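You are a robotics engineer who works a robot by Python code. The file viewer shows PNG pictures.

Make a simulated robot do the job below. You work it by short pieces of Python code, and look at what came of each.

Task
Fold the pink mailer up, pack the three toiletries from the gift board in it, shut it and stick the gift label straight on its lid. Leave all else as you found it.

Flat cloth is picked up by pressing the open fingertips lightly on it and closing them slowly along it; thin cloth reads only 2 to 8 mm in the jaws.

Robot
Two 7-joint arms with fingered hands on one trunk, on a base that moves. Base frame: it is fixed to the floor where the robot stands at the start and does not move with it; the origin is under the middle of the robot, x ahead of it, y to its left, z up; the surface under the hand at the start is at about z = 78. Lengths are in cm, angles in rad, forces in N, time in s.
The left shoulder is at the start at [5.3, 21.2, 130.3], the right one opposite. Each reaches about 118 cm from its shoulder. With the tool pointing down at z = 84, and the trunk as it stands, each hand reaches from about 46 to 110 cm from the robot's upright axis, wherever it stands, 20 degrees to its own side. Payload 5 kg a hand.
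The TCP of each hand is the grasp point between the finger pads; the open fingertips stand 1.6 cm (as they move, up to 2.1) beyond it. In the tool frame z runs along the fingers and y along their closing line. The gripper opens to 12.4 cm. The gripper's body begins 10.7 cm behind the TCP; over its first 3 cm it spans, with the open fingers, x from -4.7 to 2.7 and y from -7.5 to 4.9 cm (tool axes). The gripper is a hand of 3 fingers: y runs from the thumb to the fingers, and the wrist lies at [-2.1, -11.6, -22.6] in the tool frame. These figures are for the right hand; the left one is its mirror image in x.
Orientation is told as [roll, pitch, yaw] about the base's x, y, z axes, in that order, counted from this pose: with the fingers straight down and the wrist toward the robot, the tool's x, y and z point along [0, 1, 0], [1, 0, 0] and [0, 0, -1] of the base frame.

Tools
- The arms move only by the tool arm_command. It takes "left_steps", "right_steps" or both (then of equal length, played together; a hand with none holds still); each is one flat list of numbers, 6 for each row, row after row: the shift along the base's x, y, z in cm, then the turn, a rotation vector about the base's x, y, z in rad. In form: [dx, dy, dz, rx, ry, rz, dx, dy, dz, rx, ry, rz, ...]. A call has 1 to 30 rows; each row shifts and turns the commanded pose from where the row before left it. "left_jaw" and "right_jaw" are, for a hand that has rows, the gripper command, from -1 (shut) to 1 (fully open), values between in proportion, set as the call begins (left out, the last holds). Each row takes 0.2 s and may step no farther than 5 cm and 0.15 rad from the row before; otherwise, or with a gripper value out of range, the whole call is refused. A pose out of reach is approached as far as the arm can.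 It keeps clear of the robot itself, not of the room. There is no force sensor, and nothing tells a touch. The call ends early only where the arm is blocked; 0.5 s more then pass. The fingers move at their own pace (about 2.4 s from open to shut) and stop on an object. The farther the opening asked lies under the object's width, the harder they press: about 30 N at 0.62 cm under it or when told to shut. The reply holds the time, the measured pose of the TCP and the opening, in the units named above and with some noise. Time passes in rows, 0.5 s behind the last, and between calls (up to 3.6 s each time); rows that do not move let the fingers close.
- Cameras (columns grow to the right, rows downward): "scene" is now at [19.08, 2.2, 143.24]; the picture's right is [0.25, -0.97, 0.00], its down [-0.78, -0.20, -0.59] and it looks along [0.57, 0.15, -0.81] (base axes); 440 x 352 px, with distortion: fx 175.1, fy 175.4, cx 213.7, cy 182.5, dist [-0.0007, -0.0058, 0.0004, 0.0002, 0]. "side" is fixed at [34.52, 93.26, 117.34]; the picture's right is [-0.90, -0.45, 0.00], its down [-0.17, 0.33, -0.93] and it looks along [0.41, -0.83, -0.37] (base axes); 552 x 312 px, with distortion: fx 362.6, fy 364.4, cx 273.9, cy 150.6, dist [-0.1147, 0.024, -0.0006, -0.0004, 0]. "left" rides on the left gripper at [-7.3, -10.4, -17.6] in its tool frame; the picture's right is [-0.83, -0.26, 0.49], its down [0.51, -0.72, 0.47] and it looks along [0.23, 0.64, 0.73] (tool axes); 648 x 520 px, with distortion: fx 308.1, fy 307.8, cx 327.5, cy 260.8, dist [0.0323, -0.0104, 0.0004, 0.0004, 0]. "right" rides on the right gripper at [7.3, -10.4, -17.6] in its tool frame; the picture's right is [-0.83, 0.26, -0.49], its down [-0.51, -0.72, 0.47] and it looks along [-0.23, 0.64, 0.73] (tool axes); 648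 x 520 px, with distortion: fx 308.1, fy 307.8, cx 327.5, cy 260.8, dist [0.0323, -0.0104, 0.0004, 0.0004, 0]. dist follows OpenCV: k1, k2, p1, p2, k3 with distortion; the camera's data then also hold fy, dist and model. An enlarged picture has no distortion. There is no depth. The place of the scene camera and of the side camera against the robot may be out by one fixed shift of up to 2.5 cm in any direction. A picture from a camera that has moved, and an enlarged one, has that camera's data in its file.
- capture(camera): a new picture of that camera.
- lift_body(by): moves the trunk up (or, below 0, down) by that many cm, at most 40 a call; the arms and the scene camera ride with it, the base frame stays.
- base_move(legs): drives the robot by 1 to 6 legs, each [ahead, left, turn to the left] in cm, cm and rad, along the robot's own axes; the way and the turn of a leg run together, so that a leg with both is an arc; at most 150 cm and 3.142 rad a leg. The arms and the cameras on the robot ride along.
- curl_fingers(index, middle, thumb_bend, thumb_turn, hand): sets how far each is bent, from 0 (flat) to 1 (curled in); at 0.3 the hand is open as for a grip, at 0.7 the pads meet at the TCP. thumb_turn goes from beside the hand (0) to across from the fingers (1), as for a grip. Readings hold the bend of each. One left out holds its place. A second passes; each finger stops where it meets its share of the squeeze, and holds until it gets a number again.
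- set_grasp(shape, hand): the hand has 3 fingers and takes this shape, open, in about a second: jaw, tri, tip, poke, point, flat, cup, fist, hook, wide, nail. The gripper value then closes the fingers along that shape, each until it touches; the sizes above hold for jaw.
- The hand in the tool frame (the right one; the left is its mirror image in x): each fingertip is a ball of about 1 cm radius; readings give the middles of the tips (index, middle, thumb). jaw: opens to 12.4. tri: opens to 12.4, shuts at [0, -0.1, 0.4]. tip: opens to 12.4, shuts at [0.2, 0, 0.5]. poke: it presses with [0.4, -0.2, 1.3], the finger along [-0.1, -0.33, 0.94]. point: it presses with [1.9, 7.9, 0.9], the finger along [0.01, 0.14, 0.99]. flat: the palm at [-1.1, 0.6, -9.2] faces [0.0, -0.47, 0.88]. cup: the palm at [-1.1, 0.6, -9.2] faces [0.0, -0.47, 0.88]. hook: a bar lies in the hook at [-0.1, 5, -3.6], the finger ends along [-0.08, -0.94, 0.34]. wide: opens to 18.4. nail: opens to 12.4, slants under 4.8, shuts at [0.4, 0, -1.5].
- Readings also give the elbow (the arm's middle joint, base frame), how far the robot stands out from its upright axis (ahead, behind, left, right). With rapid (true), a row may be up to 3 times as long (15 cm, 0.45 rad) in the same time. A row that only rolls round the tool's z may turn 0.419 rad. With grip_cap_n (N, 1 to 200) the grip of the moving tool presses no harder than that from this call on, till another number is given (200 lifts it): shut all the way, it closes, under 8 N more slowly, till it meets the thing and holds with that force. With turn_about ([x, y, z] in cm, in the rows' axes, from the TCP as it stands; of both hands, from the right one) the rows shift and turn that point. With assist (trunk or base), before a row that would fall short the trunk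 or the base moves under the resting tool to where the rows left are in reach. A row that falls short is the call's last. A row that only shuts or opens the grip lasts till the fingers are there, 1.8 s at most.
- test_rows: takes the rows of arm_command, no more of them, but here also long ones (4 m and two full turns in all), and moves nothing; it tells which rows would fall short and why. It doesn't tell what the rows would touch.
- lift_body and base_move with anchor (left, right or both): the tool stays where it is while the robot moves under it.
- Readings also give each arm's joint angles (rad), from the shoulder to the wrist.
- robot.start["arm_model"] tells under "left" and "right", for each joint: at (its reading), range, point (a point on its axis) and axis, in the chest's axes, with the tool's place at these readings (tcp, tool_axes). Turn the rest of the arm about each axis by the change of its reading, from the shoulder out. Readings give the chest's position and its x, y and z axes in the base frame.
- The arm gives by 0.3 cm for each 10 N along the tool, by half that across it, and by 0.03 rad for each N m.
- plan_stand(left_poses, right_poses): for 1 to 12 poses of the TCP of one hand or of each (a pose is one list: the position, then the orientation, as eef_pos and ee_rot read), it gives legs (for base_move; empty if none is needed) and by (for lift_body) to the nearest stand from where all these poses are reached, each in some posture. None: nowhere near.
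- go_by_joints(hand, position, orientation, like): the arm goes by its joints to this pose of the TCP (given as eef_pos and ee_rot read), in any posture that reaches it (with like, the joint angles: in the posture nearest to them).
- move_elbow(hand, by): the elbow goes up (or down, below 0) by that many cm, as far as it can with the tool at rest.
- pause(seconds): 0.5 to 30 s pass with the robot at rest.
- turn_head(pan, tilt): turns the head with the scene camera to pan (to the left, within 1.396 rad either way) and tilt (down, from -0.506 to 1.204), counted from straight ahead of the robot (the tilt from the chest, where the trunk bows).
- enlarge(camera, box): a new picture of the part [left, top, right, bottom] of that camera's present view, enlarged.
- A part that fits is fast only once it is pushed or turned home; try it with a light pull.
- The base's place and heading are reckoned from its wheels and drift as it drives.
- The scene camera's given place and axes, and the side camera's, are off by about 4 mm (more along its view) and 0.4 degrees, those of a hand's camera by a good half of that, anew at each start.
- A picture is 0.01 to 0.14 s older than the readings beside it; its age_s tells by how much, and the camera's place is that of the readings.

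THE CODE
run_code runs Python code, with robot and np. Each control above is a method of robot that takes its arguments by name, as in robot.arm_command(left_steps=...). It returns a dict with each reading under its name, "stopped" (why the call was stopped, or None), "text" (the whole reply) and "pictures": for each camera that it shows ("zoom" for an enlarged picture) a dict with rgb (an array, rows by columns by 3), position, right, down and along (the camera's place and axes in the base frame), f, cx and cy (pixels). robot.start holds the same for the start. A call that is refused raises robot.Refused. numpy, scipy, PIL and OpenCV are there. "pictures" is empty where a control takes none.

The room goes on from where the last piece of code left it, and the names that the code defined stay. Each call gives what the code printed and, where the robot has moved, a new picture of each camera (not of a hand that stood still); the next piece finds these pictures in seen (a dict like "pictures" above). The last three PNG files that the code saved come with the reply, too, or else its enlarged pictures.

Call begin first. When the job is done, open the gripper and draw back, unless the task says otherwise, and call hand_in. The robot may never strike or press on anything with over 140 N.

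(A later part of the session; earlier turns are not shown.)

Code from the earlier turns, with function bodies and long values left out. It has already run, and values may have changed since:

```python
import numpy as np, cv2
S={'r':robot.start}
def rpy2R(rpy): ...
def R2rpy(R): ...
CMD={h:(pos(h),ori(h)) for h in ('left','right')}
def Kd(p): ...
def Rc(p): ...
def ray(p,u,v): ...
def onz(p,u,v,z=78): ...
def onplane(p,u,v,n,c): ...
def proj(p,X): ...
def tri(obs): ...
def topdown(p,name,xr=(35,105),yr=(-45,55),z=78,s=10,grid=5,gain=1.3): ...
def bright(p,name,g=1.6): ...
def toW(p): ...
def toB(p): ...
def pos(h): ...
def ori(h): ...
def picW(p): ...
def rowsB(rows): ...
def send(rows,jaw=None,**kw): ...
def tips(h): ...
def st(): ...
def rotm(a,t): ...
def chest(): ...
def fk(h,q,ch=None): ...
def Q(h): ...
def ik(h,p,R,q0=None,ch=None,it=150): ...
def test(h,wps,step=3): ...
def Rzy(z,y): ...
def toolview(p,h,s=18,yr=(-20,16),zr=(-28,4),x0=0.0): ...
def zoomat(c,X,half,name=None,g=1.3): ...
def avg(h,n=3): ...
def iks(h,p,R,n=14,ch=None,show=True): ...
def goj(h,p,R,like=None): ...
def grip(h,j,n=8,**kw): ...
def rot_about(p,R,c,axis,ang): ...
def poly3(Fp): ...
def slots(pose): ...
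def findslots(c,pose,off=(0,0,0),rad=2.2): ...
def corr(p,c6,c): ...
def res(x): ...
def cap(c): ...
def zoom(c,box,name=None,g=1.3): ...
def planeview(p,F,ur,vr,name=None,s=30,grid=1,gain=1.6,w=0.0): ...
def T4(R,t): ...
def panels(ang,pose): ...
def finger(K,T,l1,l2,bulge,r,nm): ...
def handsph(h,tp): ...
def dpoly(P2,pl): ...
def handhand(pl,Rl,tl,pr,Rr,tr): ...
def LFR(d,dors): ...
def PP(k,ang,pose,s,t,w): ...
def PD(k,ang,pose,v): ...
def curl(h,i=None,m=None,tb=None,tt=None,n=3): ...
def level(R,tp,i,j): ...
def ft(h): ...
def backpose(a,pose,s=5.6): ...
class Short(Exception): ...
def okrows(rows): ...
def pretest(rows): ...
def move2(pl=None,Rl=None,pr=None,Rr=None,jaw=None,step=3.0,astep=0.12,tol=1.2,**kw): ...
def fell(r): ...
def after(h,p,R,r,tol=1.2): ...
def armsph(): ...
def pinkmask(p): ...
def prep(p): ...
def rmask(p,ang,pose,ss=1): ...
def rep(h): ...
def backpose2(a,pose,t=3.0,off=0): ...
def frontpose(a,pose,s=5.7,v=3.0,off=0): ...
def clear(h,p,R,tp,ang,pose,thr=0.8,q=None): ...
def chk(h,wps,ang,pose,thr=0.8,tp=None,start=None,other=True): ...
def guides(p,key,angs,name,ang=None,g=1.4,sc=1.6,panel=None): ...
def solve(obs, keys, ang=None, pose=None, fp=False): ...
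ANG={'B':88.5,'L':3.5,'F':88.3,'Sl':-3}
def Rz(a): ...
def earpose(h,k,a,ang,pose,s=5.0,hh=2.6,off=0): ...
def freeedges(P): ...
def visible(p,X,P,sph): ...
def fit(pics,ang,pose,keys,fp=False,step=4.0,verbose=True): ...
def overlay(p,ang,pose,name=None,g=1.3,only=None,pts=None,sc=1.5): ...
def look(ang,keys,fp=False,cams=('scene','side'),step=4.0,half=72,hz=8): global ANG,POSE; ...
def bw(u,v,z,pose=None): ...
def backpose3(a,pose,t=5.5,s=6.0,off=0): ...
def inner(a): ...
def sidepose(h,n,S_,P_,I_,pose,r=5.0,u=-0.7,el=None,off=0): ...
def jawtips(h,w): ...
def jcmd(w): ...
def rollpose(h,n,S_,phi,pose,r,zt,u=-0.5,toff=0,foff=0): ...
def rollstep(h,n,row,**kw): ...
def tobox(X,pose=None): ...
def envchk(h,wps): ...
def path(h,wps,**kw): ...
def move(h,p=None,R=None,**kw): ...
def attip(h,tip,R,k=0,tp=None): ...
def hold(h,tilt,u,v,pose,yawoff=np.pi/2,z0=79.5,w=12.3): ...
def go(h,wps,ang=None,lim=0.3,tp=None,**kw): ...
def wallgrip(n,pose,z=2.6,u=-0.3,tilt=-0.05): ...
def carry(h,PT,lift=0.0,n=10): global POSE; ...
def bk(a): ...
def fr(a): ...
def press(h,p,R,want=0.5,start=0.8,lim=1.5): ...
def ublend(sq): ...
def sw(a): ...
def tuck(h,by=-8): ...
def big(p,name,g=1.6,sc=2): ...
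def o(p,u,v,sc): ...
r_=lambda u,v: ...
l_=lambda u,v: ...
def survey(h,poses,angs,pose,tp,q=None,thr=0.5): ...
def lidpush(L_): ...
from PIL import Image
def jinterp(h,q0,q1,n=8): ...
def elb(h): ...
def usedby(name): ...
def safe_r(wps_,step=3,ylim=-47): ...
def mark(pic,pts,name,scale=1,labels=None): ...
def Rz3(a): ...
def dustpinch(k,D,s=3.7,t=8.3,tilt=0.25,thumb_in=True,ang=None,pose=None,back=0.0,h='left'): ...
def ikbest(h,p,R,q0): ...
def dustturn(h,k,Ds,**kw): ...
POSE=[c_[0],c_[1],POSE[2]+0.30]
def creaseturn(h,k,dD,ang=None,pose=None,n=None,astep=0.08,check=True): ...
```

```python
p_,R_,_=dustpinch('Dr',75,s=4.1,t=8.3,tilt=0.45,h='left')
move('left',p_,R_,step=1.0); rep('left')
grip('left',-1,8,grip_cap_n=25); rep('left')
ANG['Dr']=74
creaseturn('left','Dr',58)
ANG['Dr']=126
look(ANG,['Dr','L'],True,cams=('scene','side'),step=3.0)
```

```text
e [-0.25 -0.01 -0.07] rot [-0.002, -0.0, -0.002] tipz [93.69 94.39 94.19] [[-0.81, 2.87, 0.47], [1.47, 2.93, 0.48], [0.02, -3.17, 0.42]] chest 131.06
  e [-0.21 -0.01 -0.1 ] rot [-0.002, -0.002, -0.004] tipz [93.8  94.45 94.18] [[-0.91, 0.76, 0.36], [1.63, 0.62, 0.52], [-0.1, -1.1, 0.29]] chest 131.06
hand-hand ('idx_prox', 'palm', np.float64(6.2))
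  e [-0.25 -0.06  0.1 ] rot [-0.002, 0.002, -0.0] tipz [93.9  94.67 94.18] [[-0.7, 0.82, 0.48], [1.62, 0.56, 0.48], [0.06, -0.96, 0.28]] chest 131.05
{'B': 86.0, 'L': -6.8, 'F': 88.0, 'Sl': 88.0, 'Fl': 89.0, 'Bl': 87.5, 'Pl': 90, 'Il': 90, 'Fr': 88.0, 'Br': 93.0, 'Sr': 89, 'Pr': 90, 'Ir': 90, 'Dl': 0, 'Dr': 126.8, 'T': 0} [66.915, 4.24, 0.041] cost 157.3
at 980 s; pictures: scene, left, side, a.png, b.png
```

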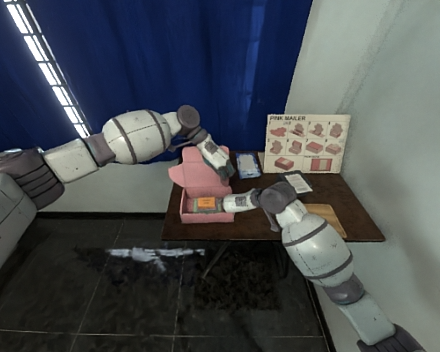

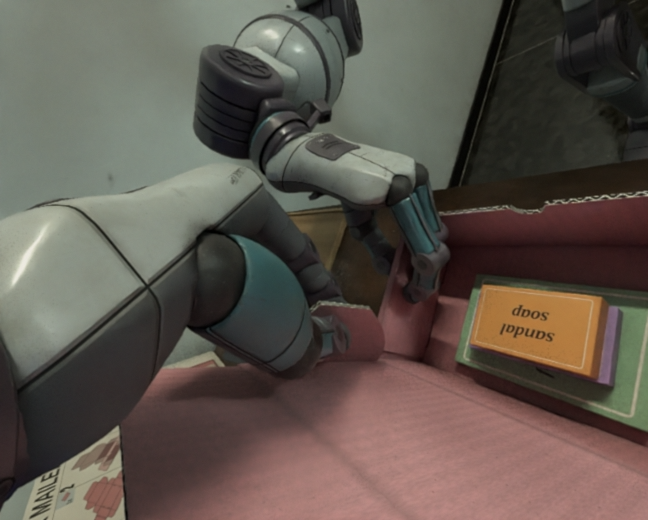

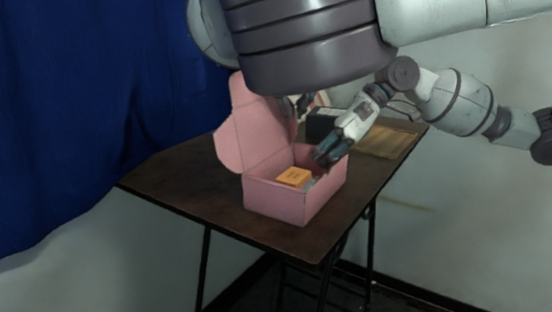

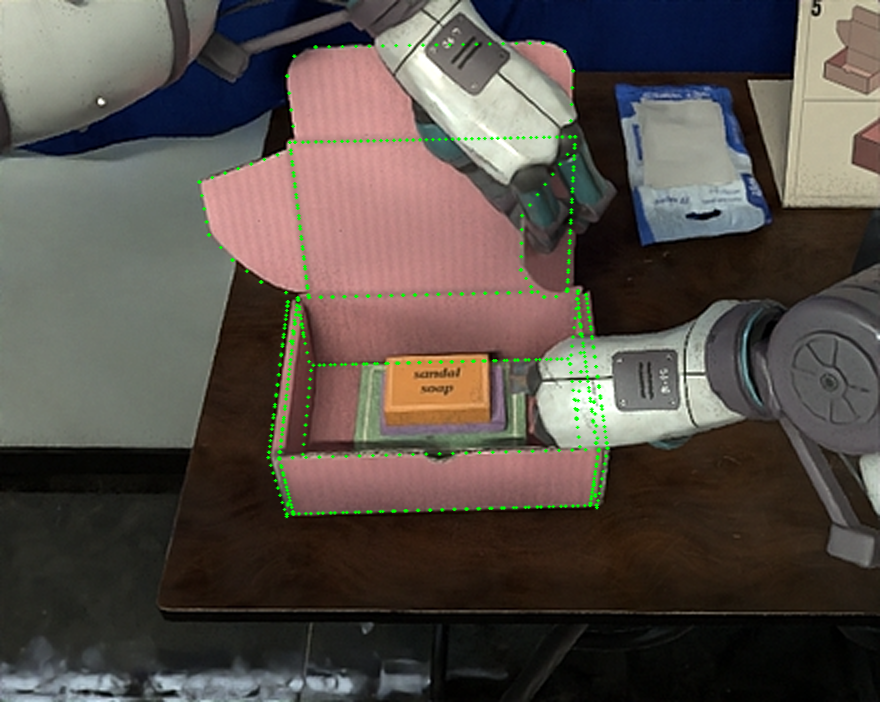

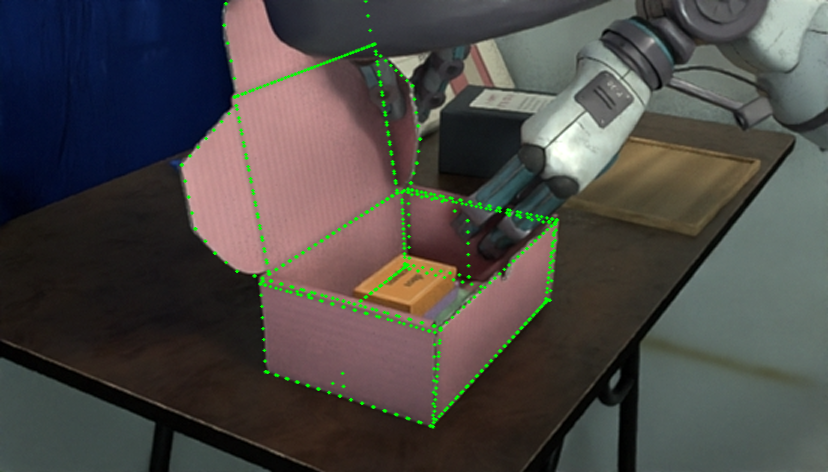

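```python
creaseturn('left','Dr',-38)
grip('left',jcmd(4),6); rep('left')
ANG['Dr']=85
look(ANG,['Dr','L'],True,cams=('scene','side'),step=3.0)
```

```text
hand-hand ('idx_prox', 'palm', np.float64(6.3))
  e [-0.17 -0.11  0.04] rot [-0.004, 0.003, 0.001] tipz [93.88 94.65 94.38] [[-0.69, 0.78, 0.54], [1.6, 0.64, 0.43], [0.01, -1.04, 0.26]] chest 131.02
  e [-0.16 -0.08  0.04] rot [-0.003, 0.001, 0.002] tipz [93.93 94.61 94.34] [[-0.79, 2.86, 0.43], [1.66, 2.99, 0.46], [0.02, -3.08, 0.33]] chest 131.02
{'B': 86.0, 'L': -3.8, 'F': 88.0, 'Sl': 88.0, 'Fl': 89.0, 'Bl': 87.5, 'Pl': 90, 'Il': 90, 'Fr': 88.0, 'Br': 93.0, 'Sr': 89, 'Pr': 90, 'Ir': 90, 'Dl': 0, 'Dr': 88.8, 'T': 0} [66.915, 4.24, 0.041] cost 147.0
at 986 s; pictures: scene, left, side, a.png, b.png
```

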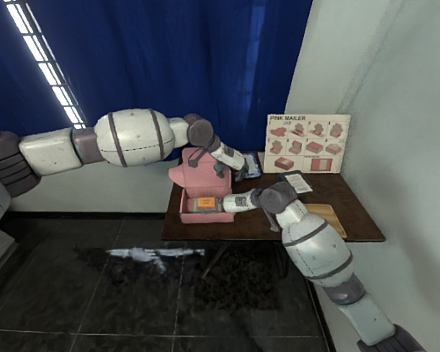

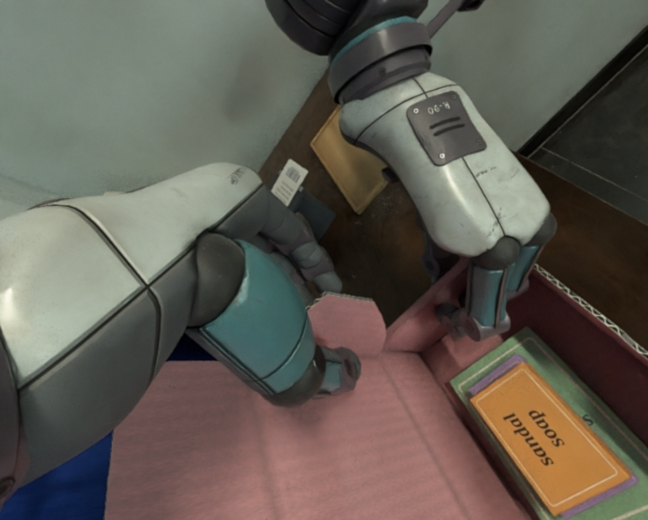

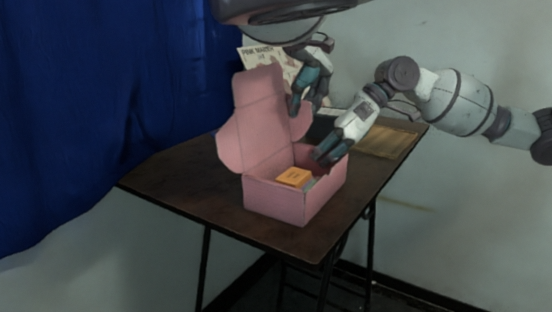

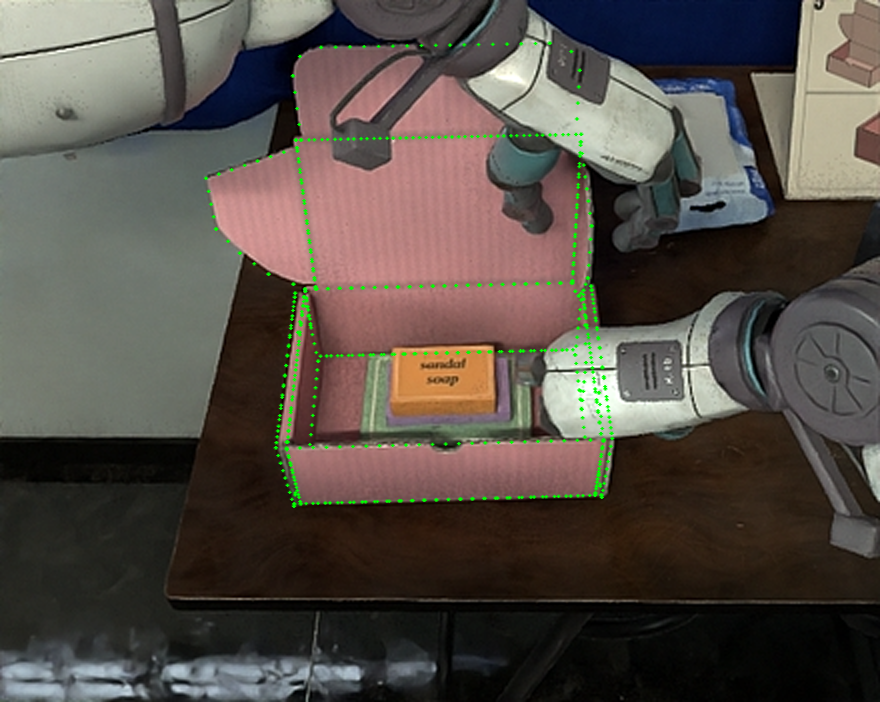

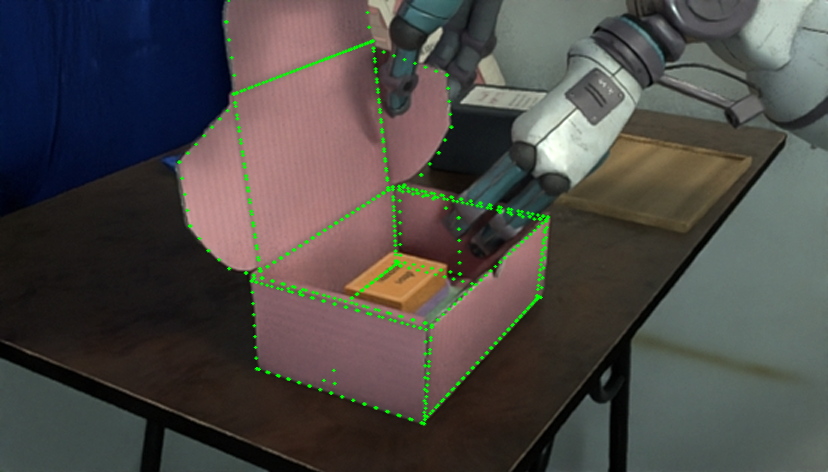

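```python
p_,R_=CMD['left'][0].copy(),CMD['left'][1].copy()
go('left',[(p_-R_[:,2]*6.5,R_)],step=1.5,tp=jawtips('left',4),lim=-0.2)
go('left',[(np.array([62,14,102.]),rpy2R([0.4,0,-1.5])),(np.array([57,20,97.]),rpy2R([0.6,0,-1.5]))],step=3,tp=jawtips('left',4))
grip('right',jcmd(4),6)
p_,R_=CMD['right'][0].copy(),CMD['right'][1].copy()
go('right',[(p_-R_[:,2]*7,R_),(p_-R_[:,2]*11+np.array([0,-5,2.]),R_)],step=1.8,tp=jawtips('right',4),lim=-0.2)
look(ANG,['Dr','L','B','Sr','F'],True,cams=('scene','side'),step=2.0)
ph,Rh=wallgrip('l',POSE,z=5.0,u=-1.0,tilt=-0.65)
print(np.round(ph,1),np.round(R2rpy(Rh),2),np.round(Rh,2))
print(clear('left',ph,Rh,jawtips('left',4),ANG,POSE,thr=1.0))
```

```text
err right [-0.34  0.15  0.16]
{'B': 84.0, 'L': 0.0, 'F': 87.5, 'Sl': 88.0, 'Fl': 89.0, 'Bl': 87.5, 'Pl': 90, 'Il': 90, 'Fr': 88.0, 'Br': 93.0, 'Sr': 86.5, 'Pr': 90, 'Ir': 90, 'Dl': 0, 'Dr': 87.2, 'T': 0} [66.875, 4.04, 0.034] cost 194.9
[65.5 14.5 83.2] [ 0.65 -0.   -1.54] [[ 0.8   0.03  0.6 ]
 [ 0.03 -1.    0.02]
 [ 0.61  0.   -0.8 ]]
at 995 s; pictures: scene, right, left, side, a.png, b.png
```

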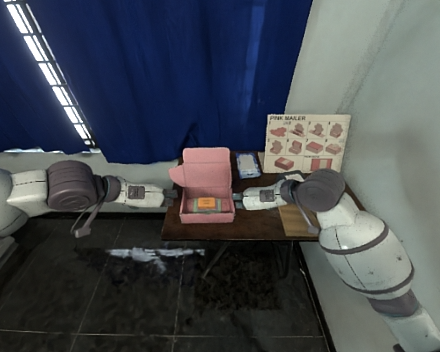

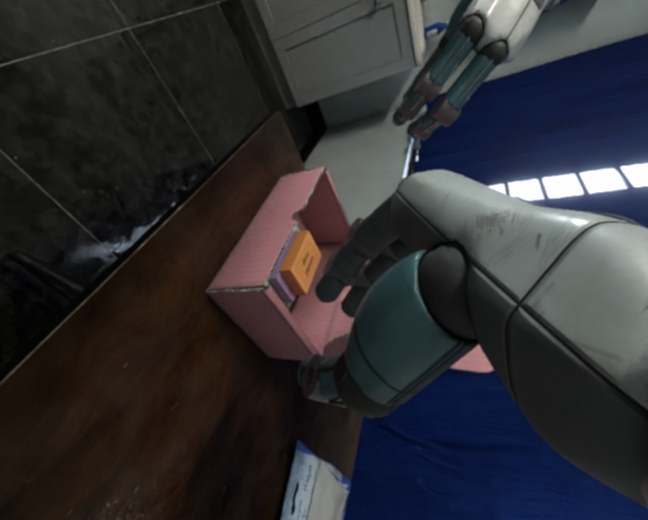

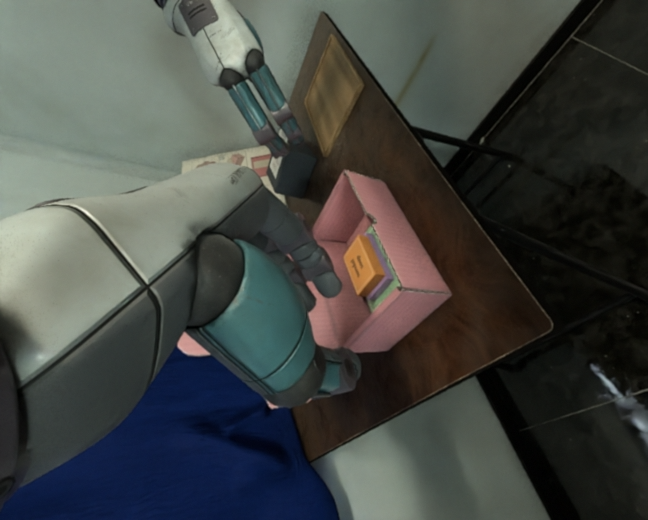

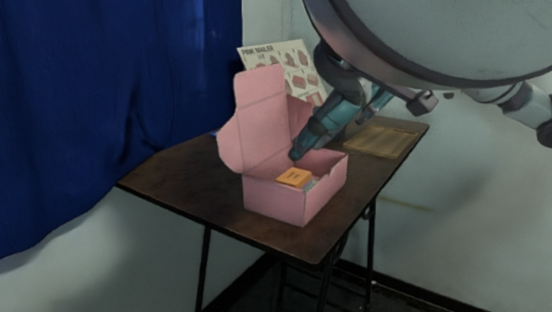

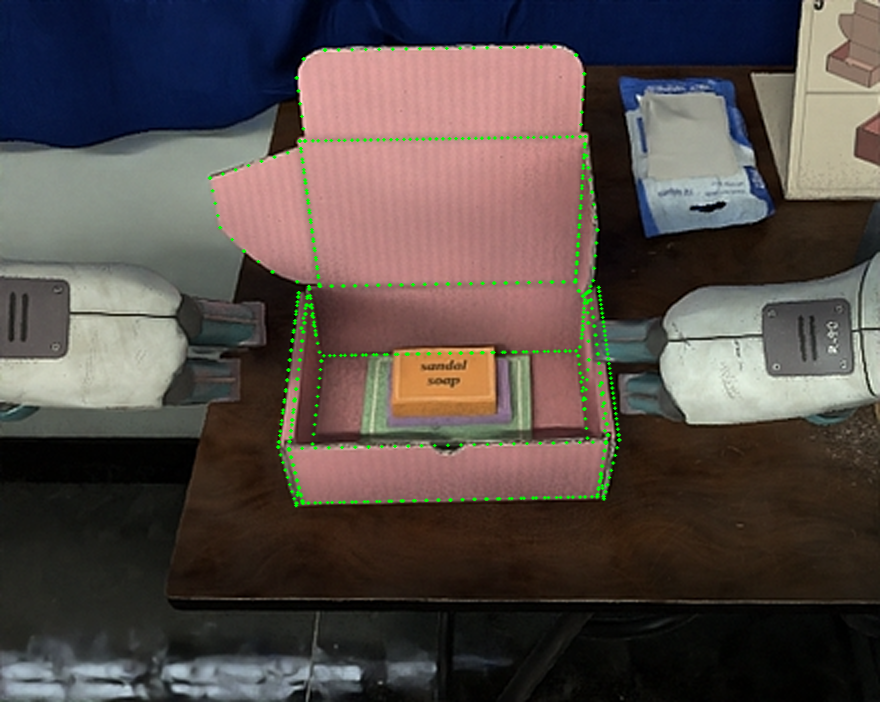

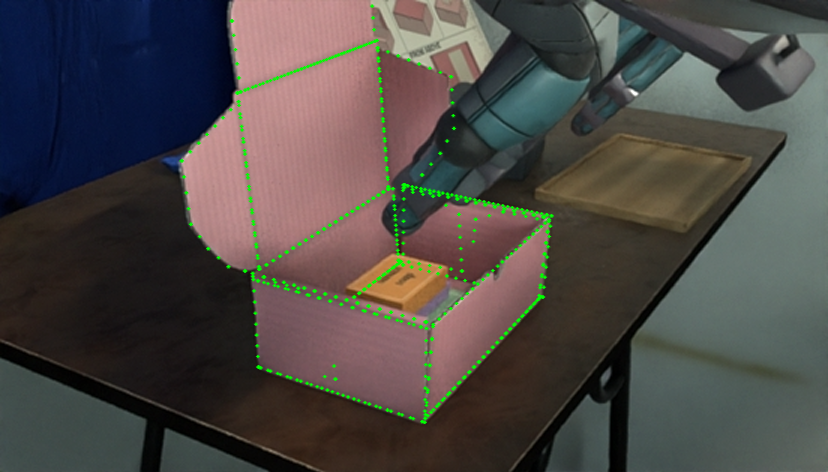

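```python
zt=Rh[:,2]
go('left',[(ph-zt*7,Rh)],step=2.5,tp=jawtips('left',4))
go('left',[(ph,Rh)],step=1.2,tp=jawtips('left',4)); rep('left')
grip('left',-1,8,grip_cap_n=15); rep('left'); print(S['r']['left_gripper_width'])
look(ANG,['Dl','L','B'],True,cams=('scene','right'),step=2.0)
p1,R1,_=dustpinch('Dl',0,s=4.0,tilt=0.4,back=7.0,h='right')
go('right',[(np.array([60,-8,102.]),rpy2R([-0.4,0,1.0])),(np.array([64,6,106.]),rpy2R([-0.3,0.05,0.4])),(p1+np.array([-8,0,3.]),R1),(p1,R1)],step=3,tp=jawtips('right',4))
rep('right'); st()
look(ANG,['Dl','L','B'],True,cams=('scene','right'),step=2.0)
```

```text
e [-0.19  0.13 -0.22] rot [-0.001, 0.006, 0.002] tipz [82.11 83.55 82.68] [[-0.79, 2.86, 0.43], [1.62, 2.99, 0.45], [0.02, -3.08, 0.33]] chest 130.98
  e [-0.23  0.14 -0.19] rot [-0.001, 0.002, 0.004] tipz [82.08 83.41 82.7 ] [[-0.91, 0.97, 0.41], [1.39, 1.16, 0.49], [-0.08, -1.44, 0.26]] chest 130.98
0.67
{'B': 79.5, 'L': 5.2, 'F': 87.5, 'Sl': 88.0, 'Fl': 89.0, 'Bl': 87.5, 'Pl': 90, 'Il': 90, 'Fr': 88.0, 'Br': 93.0, 'Sr': 86.5, 'Pr': 90, 'Ir': 90, 'Dl': 5.0, 'Dr': 87.2, 'T': 0} [66.715, 4.12, 0.029] cost 159.0
  e [-0.18 -0.07  0.28] rot [-0.004, -0.002, -0.001] tipz [ 99.53 100.52 100.54] [[0.92, 2.85, 0.53], [-1.6, 3.07, 0.5], [0.08, -3.12, 0.37]] chest 131.11
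left [65.3  14.49 83.02] [ 0.65 -0.   -1.54] w 0.64 jaw bend [0.7, 0.7, 0.67, 1.0] elb [ 29.85  60.32 117.21] q [ 1.46  1.02 -1.64  2.    0.76 -0.41 -0.43] 
   tips [[64.86, 13.5, 82.14], [66.86, 13.51, 83.51], [65.35, 15.98, 82.7]]
right [ 75.39  20.9  100.63] [-0.4   0.09  0.03] w 3.94 jaw bend [0.57, 0.57, 0.57, 1.0] elb [ 52.12 -14.85 123.69] q [ 1.78 -0.06 -1.53  1.28  0.77 -1.74  1.1 ] 
   tips [[78.13, 21.61, 99.53], [78.5, 19.31, 100.52], [72.25, 20.74, 100.54]]
t 1005.6 base [-5.45, 32.6, -0.112] chest [  3.01  -0.01 131.11]
{'B': 84.5, 'L': -1.8, 'F': 87.5, 'Sl': 88.0, 'Fl': 89.0, 'Bl': 87.5, 'Pl': 90, 'Il': 90, 'Fr': 88.0, 'Br': 93.0, 'Sr': 86.5, 'Pr': 90, 'Ir': 90, 'Dl': 3.5, 'Dr': 87.2, 'T': 0} [66.915, 4.44, 0.026] cost 260.4
at 1006 s; pictures: scene, right, left, side, a.png, b.png
```

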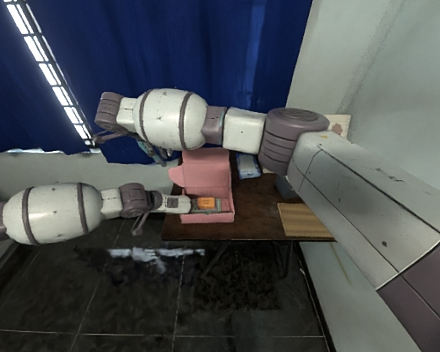

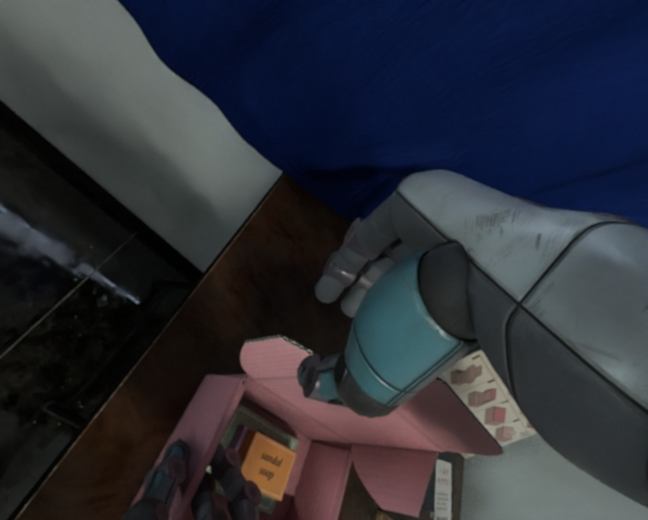

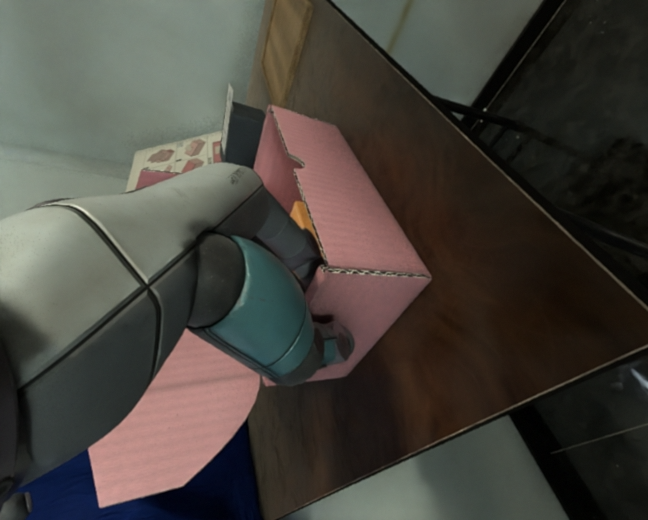

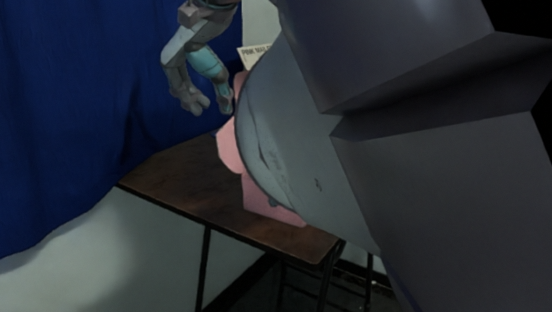

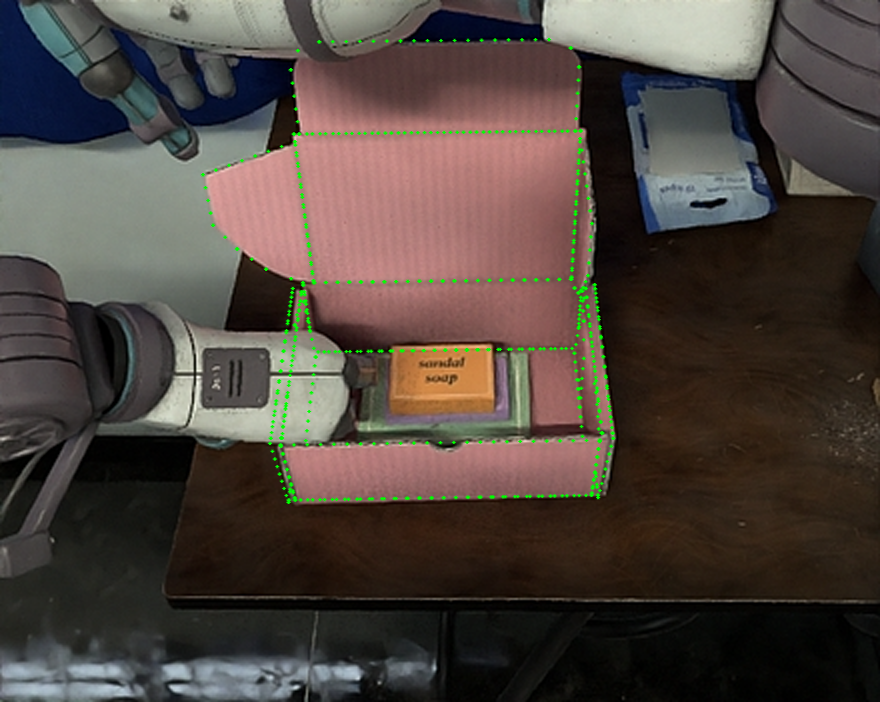

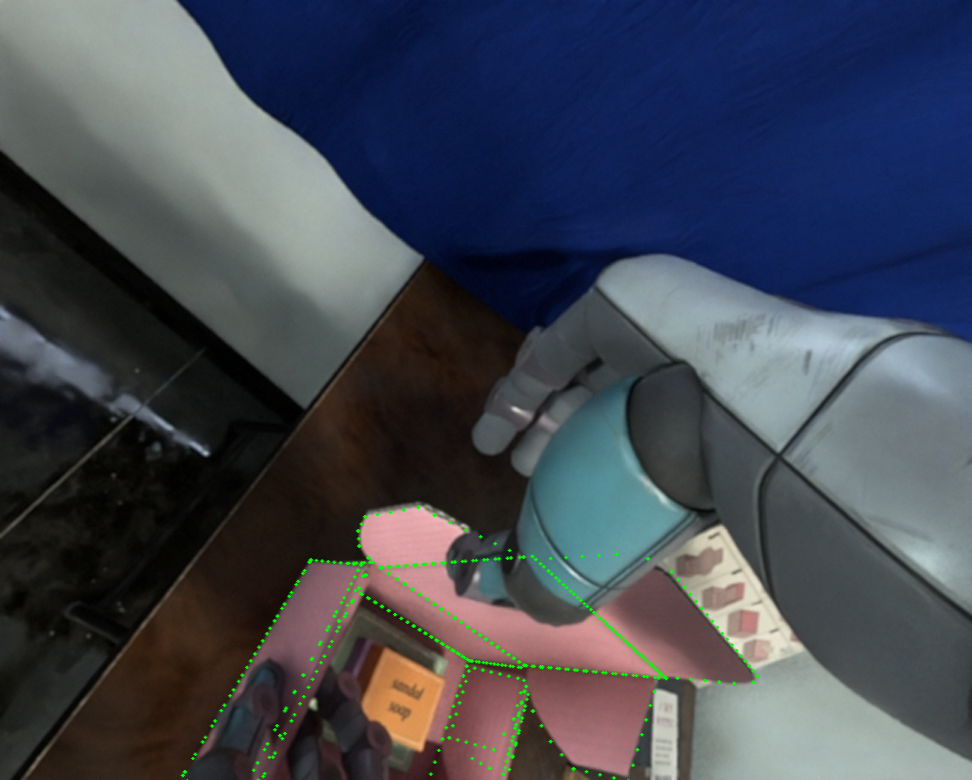

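```python
POSE=[66.88,4.2,0.03]; ANG.update({'Dl':0,'B':84.5,'L':-1.2})
p2,R2,_=dustpinch('Dl',0,s=4.0,tilt=0.4,h='right')
move('right',p2,R2,step=1.5); rep('right')
grip('right',-1,8,grip_cap_n=25); rep('right'); print(S['r']['right_gripper_width'])
creaseturn('right','Dl',45)
ANG['Dl']=40
look(ANG,['Dl','L'],True,cams=('scene','right'),step=3.0)
```

```text
e [-0.2   0.1   0.26] rot [-0.005, -0.004, -0.006] tipz [93.08 94.07 94.23] [[0.92, 2.85, 0.53], [-1.6, 3.07, 0.5], [0.08, -3.12, 0.37]] chest 131.07
  e [-0.15  0.06  0.11] rot [-0.005, -0.005, -0.005] tipz [93.34 94.21 93.94] [[1.1, 0.39, 0.31], [-1.46, 0.79, 0.41], [0.04, -1.2, 0.31]] chest 131.08
0.01
hand-hand ('wrist', 'cam', np.float64(1.7))
  e [-0.14  0.21  0.04] rot [0.0, -0.007, -0.004] tipz [93.71 94.46 94.1 ] [[0.42, 0.55, 0.53], [-1.53, 0.53, 0.39], [0.15, -1.02, 0.34]] chest 131.0
{'B': 84.5, 'L': 4.8, 'F': 87.5, 'Sl': 88.0, 'Fl': 89.0, 'Bl': 87.5, 'Pl': 90, 'Il': 90, 'Fr': 88.0, 'Br': 93.0, 'Sr': 86.5, 'Pr': 90, 'Ir': 90, 'Dl': 40.0, 'Dr': 87.2, 'T': 0} [67.12, 3.96, 0.045] cost 170.0
at 1015 s; pictures: scene, right, side, a.png, b.png
```

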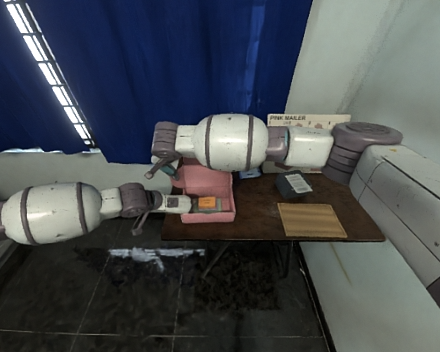

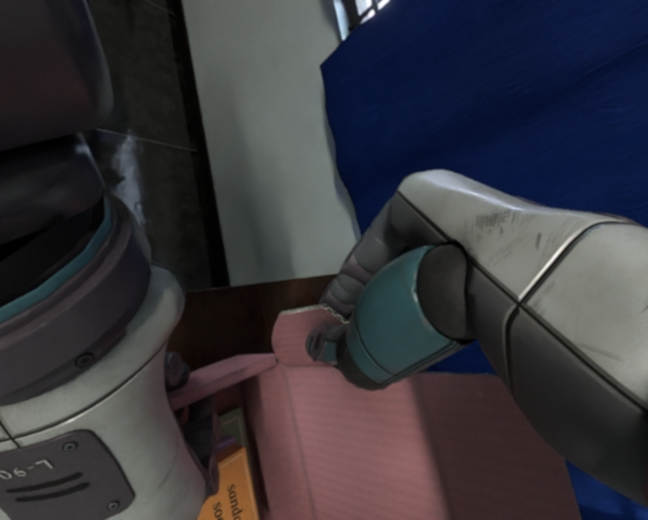

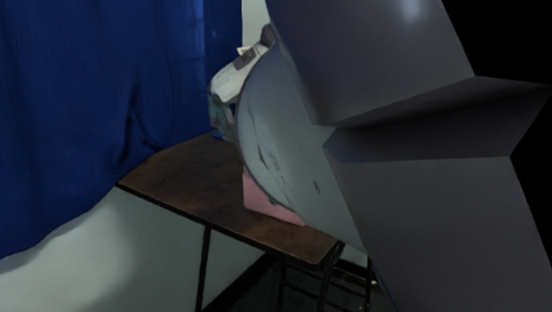

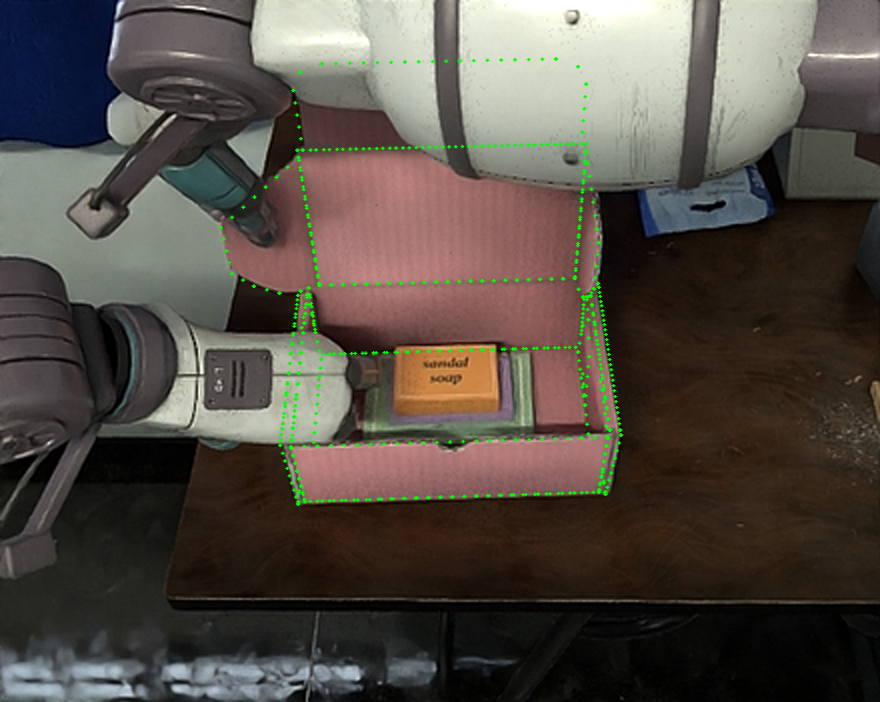

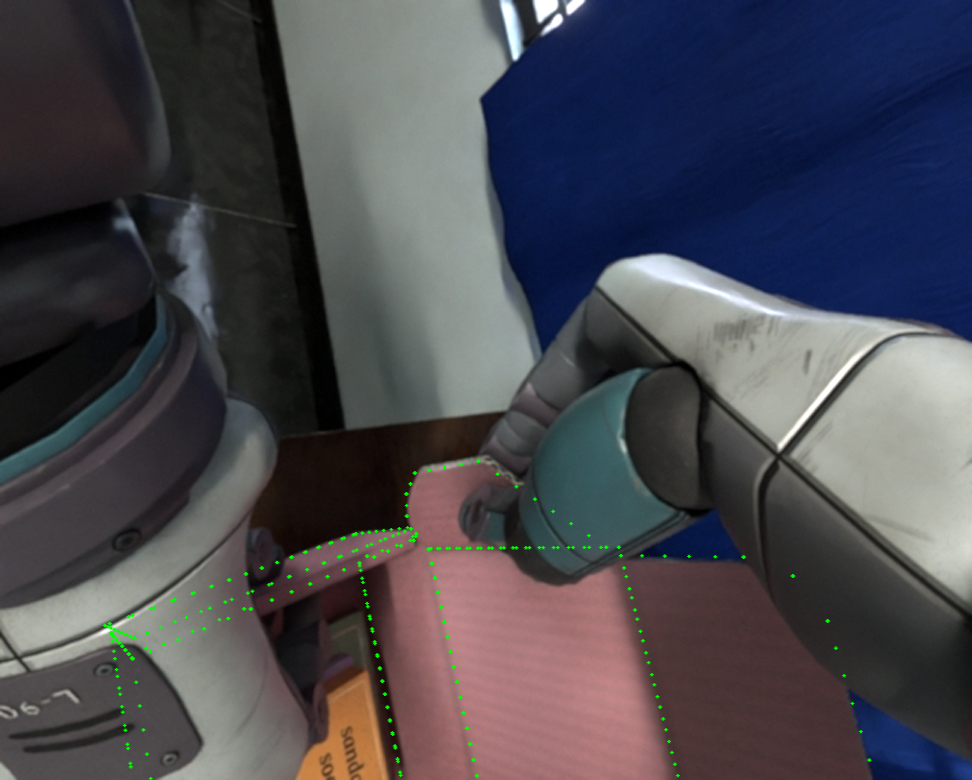

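```python
creaseturn('right','Dl',50)
look(ANG,['Dl','L'],True,cams=('scene','right'),step=3.0)
st()
```

```text
hand-hand ('wrist', 'cam', np.float64(4.0))
  e [-0.16  0.19  0.11] rot [0.002, -0.003, -0.009] tipz [93.72 94.6  94.29] [[0.8, 0.63, 0.49], [-1.52, 0.5, 0.33], [-0.02, -1.13, 0.29]] chest 131.07
{'B': 84.5, 'L': 4.0, 'F': 87.5, 'Sl': 88.0, 'Fl': 89.0, 'Bl': 87.5, 'Pl': 90, 'Il': 90, 'Fr': 88.0, 'Br': 93.0, 'Sr': 86.5, 'Pr': 90, 'Ir': 90, 'Dl': 87.8, 'Dr': 87.2, 'T': 0} [67.6, 3.96, 0.075] cost 542.5
left [65.45 14.35 83.19] [ 0.65 -0.   -1.54] w 0.5 jaw bend [0.7, 0.7, 0.67, 1.0] elb [ 29.7   59.95 117.27] q [ 1.46  1.02 -1.64  2.    0.76 -0.41 -0.43] 
   tips [[65.13, 13.4, 82.33], [67.08, 13.49, 83.76], [65.58, 15.84, 82.92]]
right [70.08 14.26 94.48] [-0.32  0.07  1.68] w 0.01 jaw bend [0.7, 0.71, 0.69, 1.0] elb [ 49.46 -37.06 122.8 ] q [ 1.77  0.41 -1.62  1.67  1.4  -0.82 -0.53] 
   tips [[69.41, 14.77, 93.72], [71.56, 14.94, 94.6], [70.31, 13.13, 94.29]]
t 1019.1 base [-5.45, 32.6, -0.112] chest [  3.11  -0.04 131.07]
at 1019 s; pictures: scene, right, side, a.png, b.png
```

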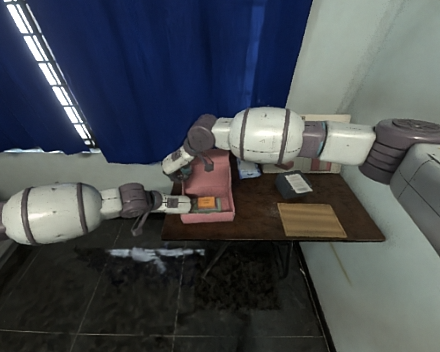

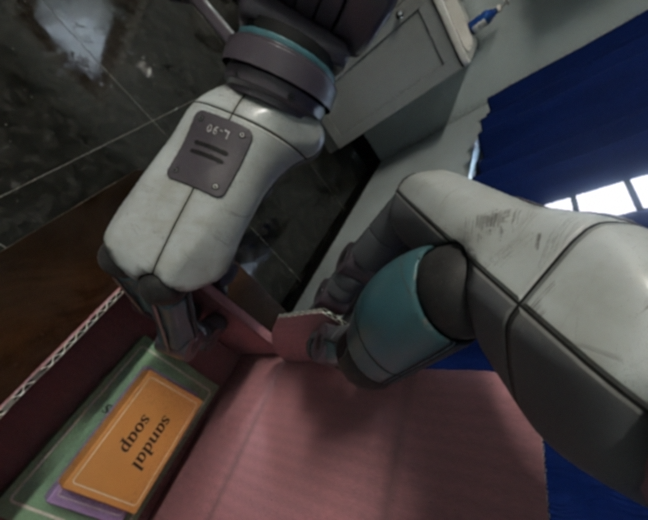

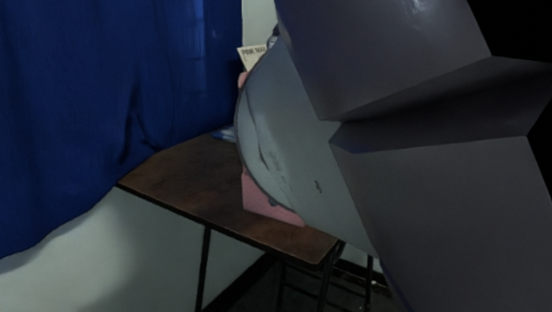

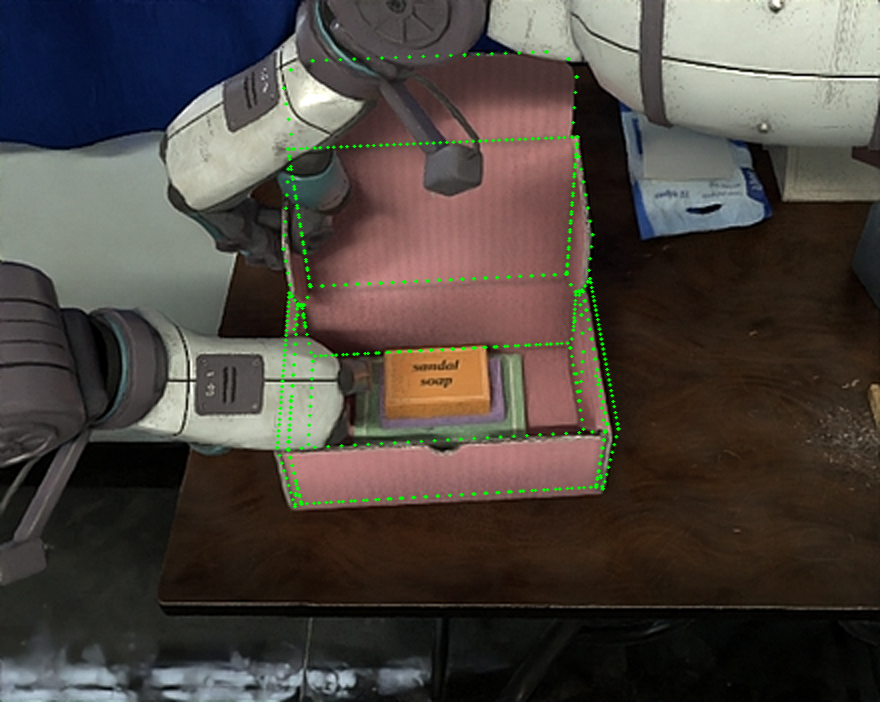

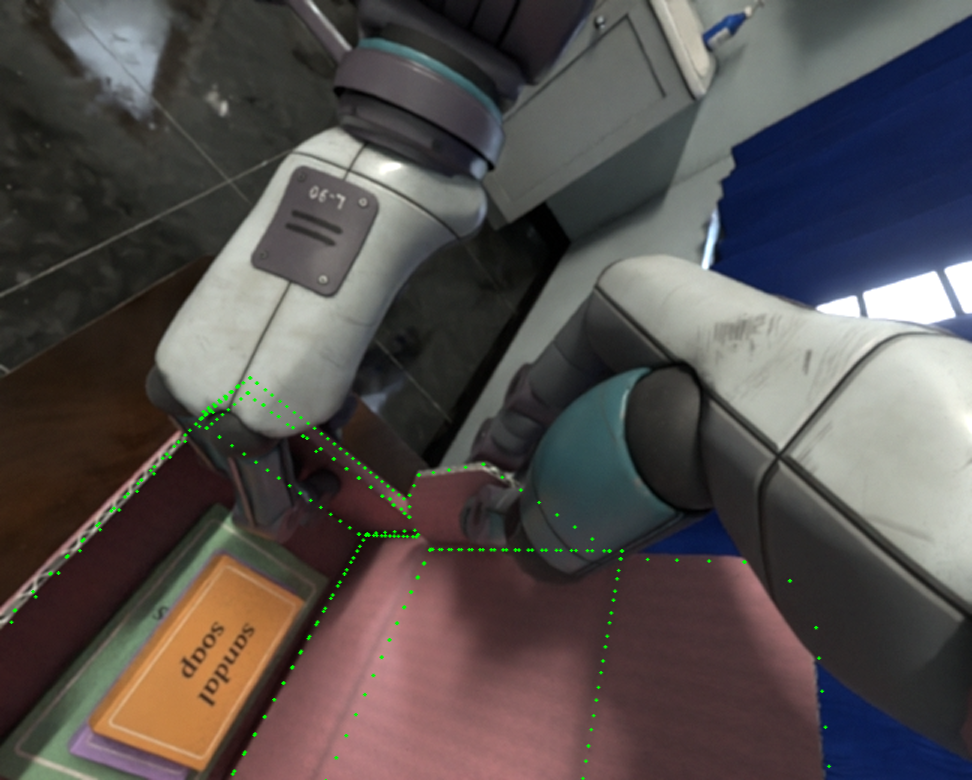

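```python
POSE=[67.1,3.96,0.06]
look(ANG,['Dl','L','B'],True,cams=('scene',),step=2.0)
creaseturn('right','Dl',122-ANG['Dl'])
look(ANG,['Dl','L'],True,cams=('scene',),step=3.0)
Image.open('a.png').save('c.png')
creaseturn('right','Dl',-38)
grip('right',jcmd(4),6); rep('right')
look(ANG,['Dl','L','B'],True,cams=('scene','right'),step=3.0)
```

```text
{'B': 69.0, 'L': 18.6, 'F': 87.5, 'Sl': 88.0, 'Fl': 89.0, 'Bl': 87.5, 'Pl': 90, 'Il': 90, 'Fr': 88.0, 'Br': 93.0, 'Sr': 86.5, 'Pr': 90, 'Ir': 90, 'Dl': 81.2, 'Dr': 87.2, 'T': 0} [67.22, 3.8, 0.055] cost 104.8
hand-hand ('palm', 'idx_prox', np.float64(5.0))
  e [-0.2   0.26  0.12] rot [0.009, 0.001, -0.006] tipz [93.69 94.55 94.26] [[0.8, 0.63, 0.49], [-1.57, 0.62, 0.4], [-0.11, -1.18, 0.28]] chest 131.03
{'B': 69.0, 'L': 22.3, 'F': 87.5, 'Sl': 88.0, 'Fl': 89.0, 'Bl': 87.5, 'Pl': 90, 'Il': 90, 'Fr': 88.0, 'Br': 93.0, 'Sr': 86.5, 'Pr': 90, 'Ir': 90, 'Dl': 137.8, 'Dr': 87.2, 'T': 0} [66.5, 3.62, -0.016] cost 117.6
hand-hand ('palm', 'idx_prox', np.float64(5.1))
  e [-0.16  0.08  0.14] rot [0.0, -0.001, -0.006] tipz [93.64 94.56 94.25] [[0.85, 0.53, 0.53], [-1.57, 0.62, 0.4], [0.01, -1.25, 0.24]] chest 131.0
  e [-0.04 -0.03  0.11] rot [0.0, -0.001, -0.006] tipz [93.62 94.39 94.23] [[0.78, 2.88, 0.47], [-1.58, 2.95, 0.47], [0.0, -3.07, 0.3]] chest 131.0
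{'B': 66.0, 'L': 22.3, 'F': 87.5, 'Sl': 88.0, 'Fl': 89.0, 'Bl': 87.5, 'Pl': 90, 'Il': 90, 'Fr': 88.0, 'Br': 93.0, 'Sr': 86.5, 'Pr': 90, 'Ir': 90, 'Dl': 74.2, 'Dr': 87.2, 'T': 0} [66.62, 3.98, -0.016] cost 486.0
at 1028 s; pictures: scene, right, side, c.png, a.png, b.png
```

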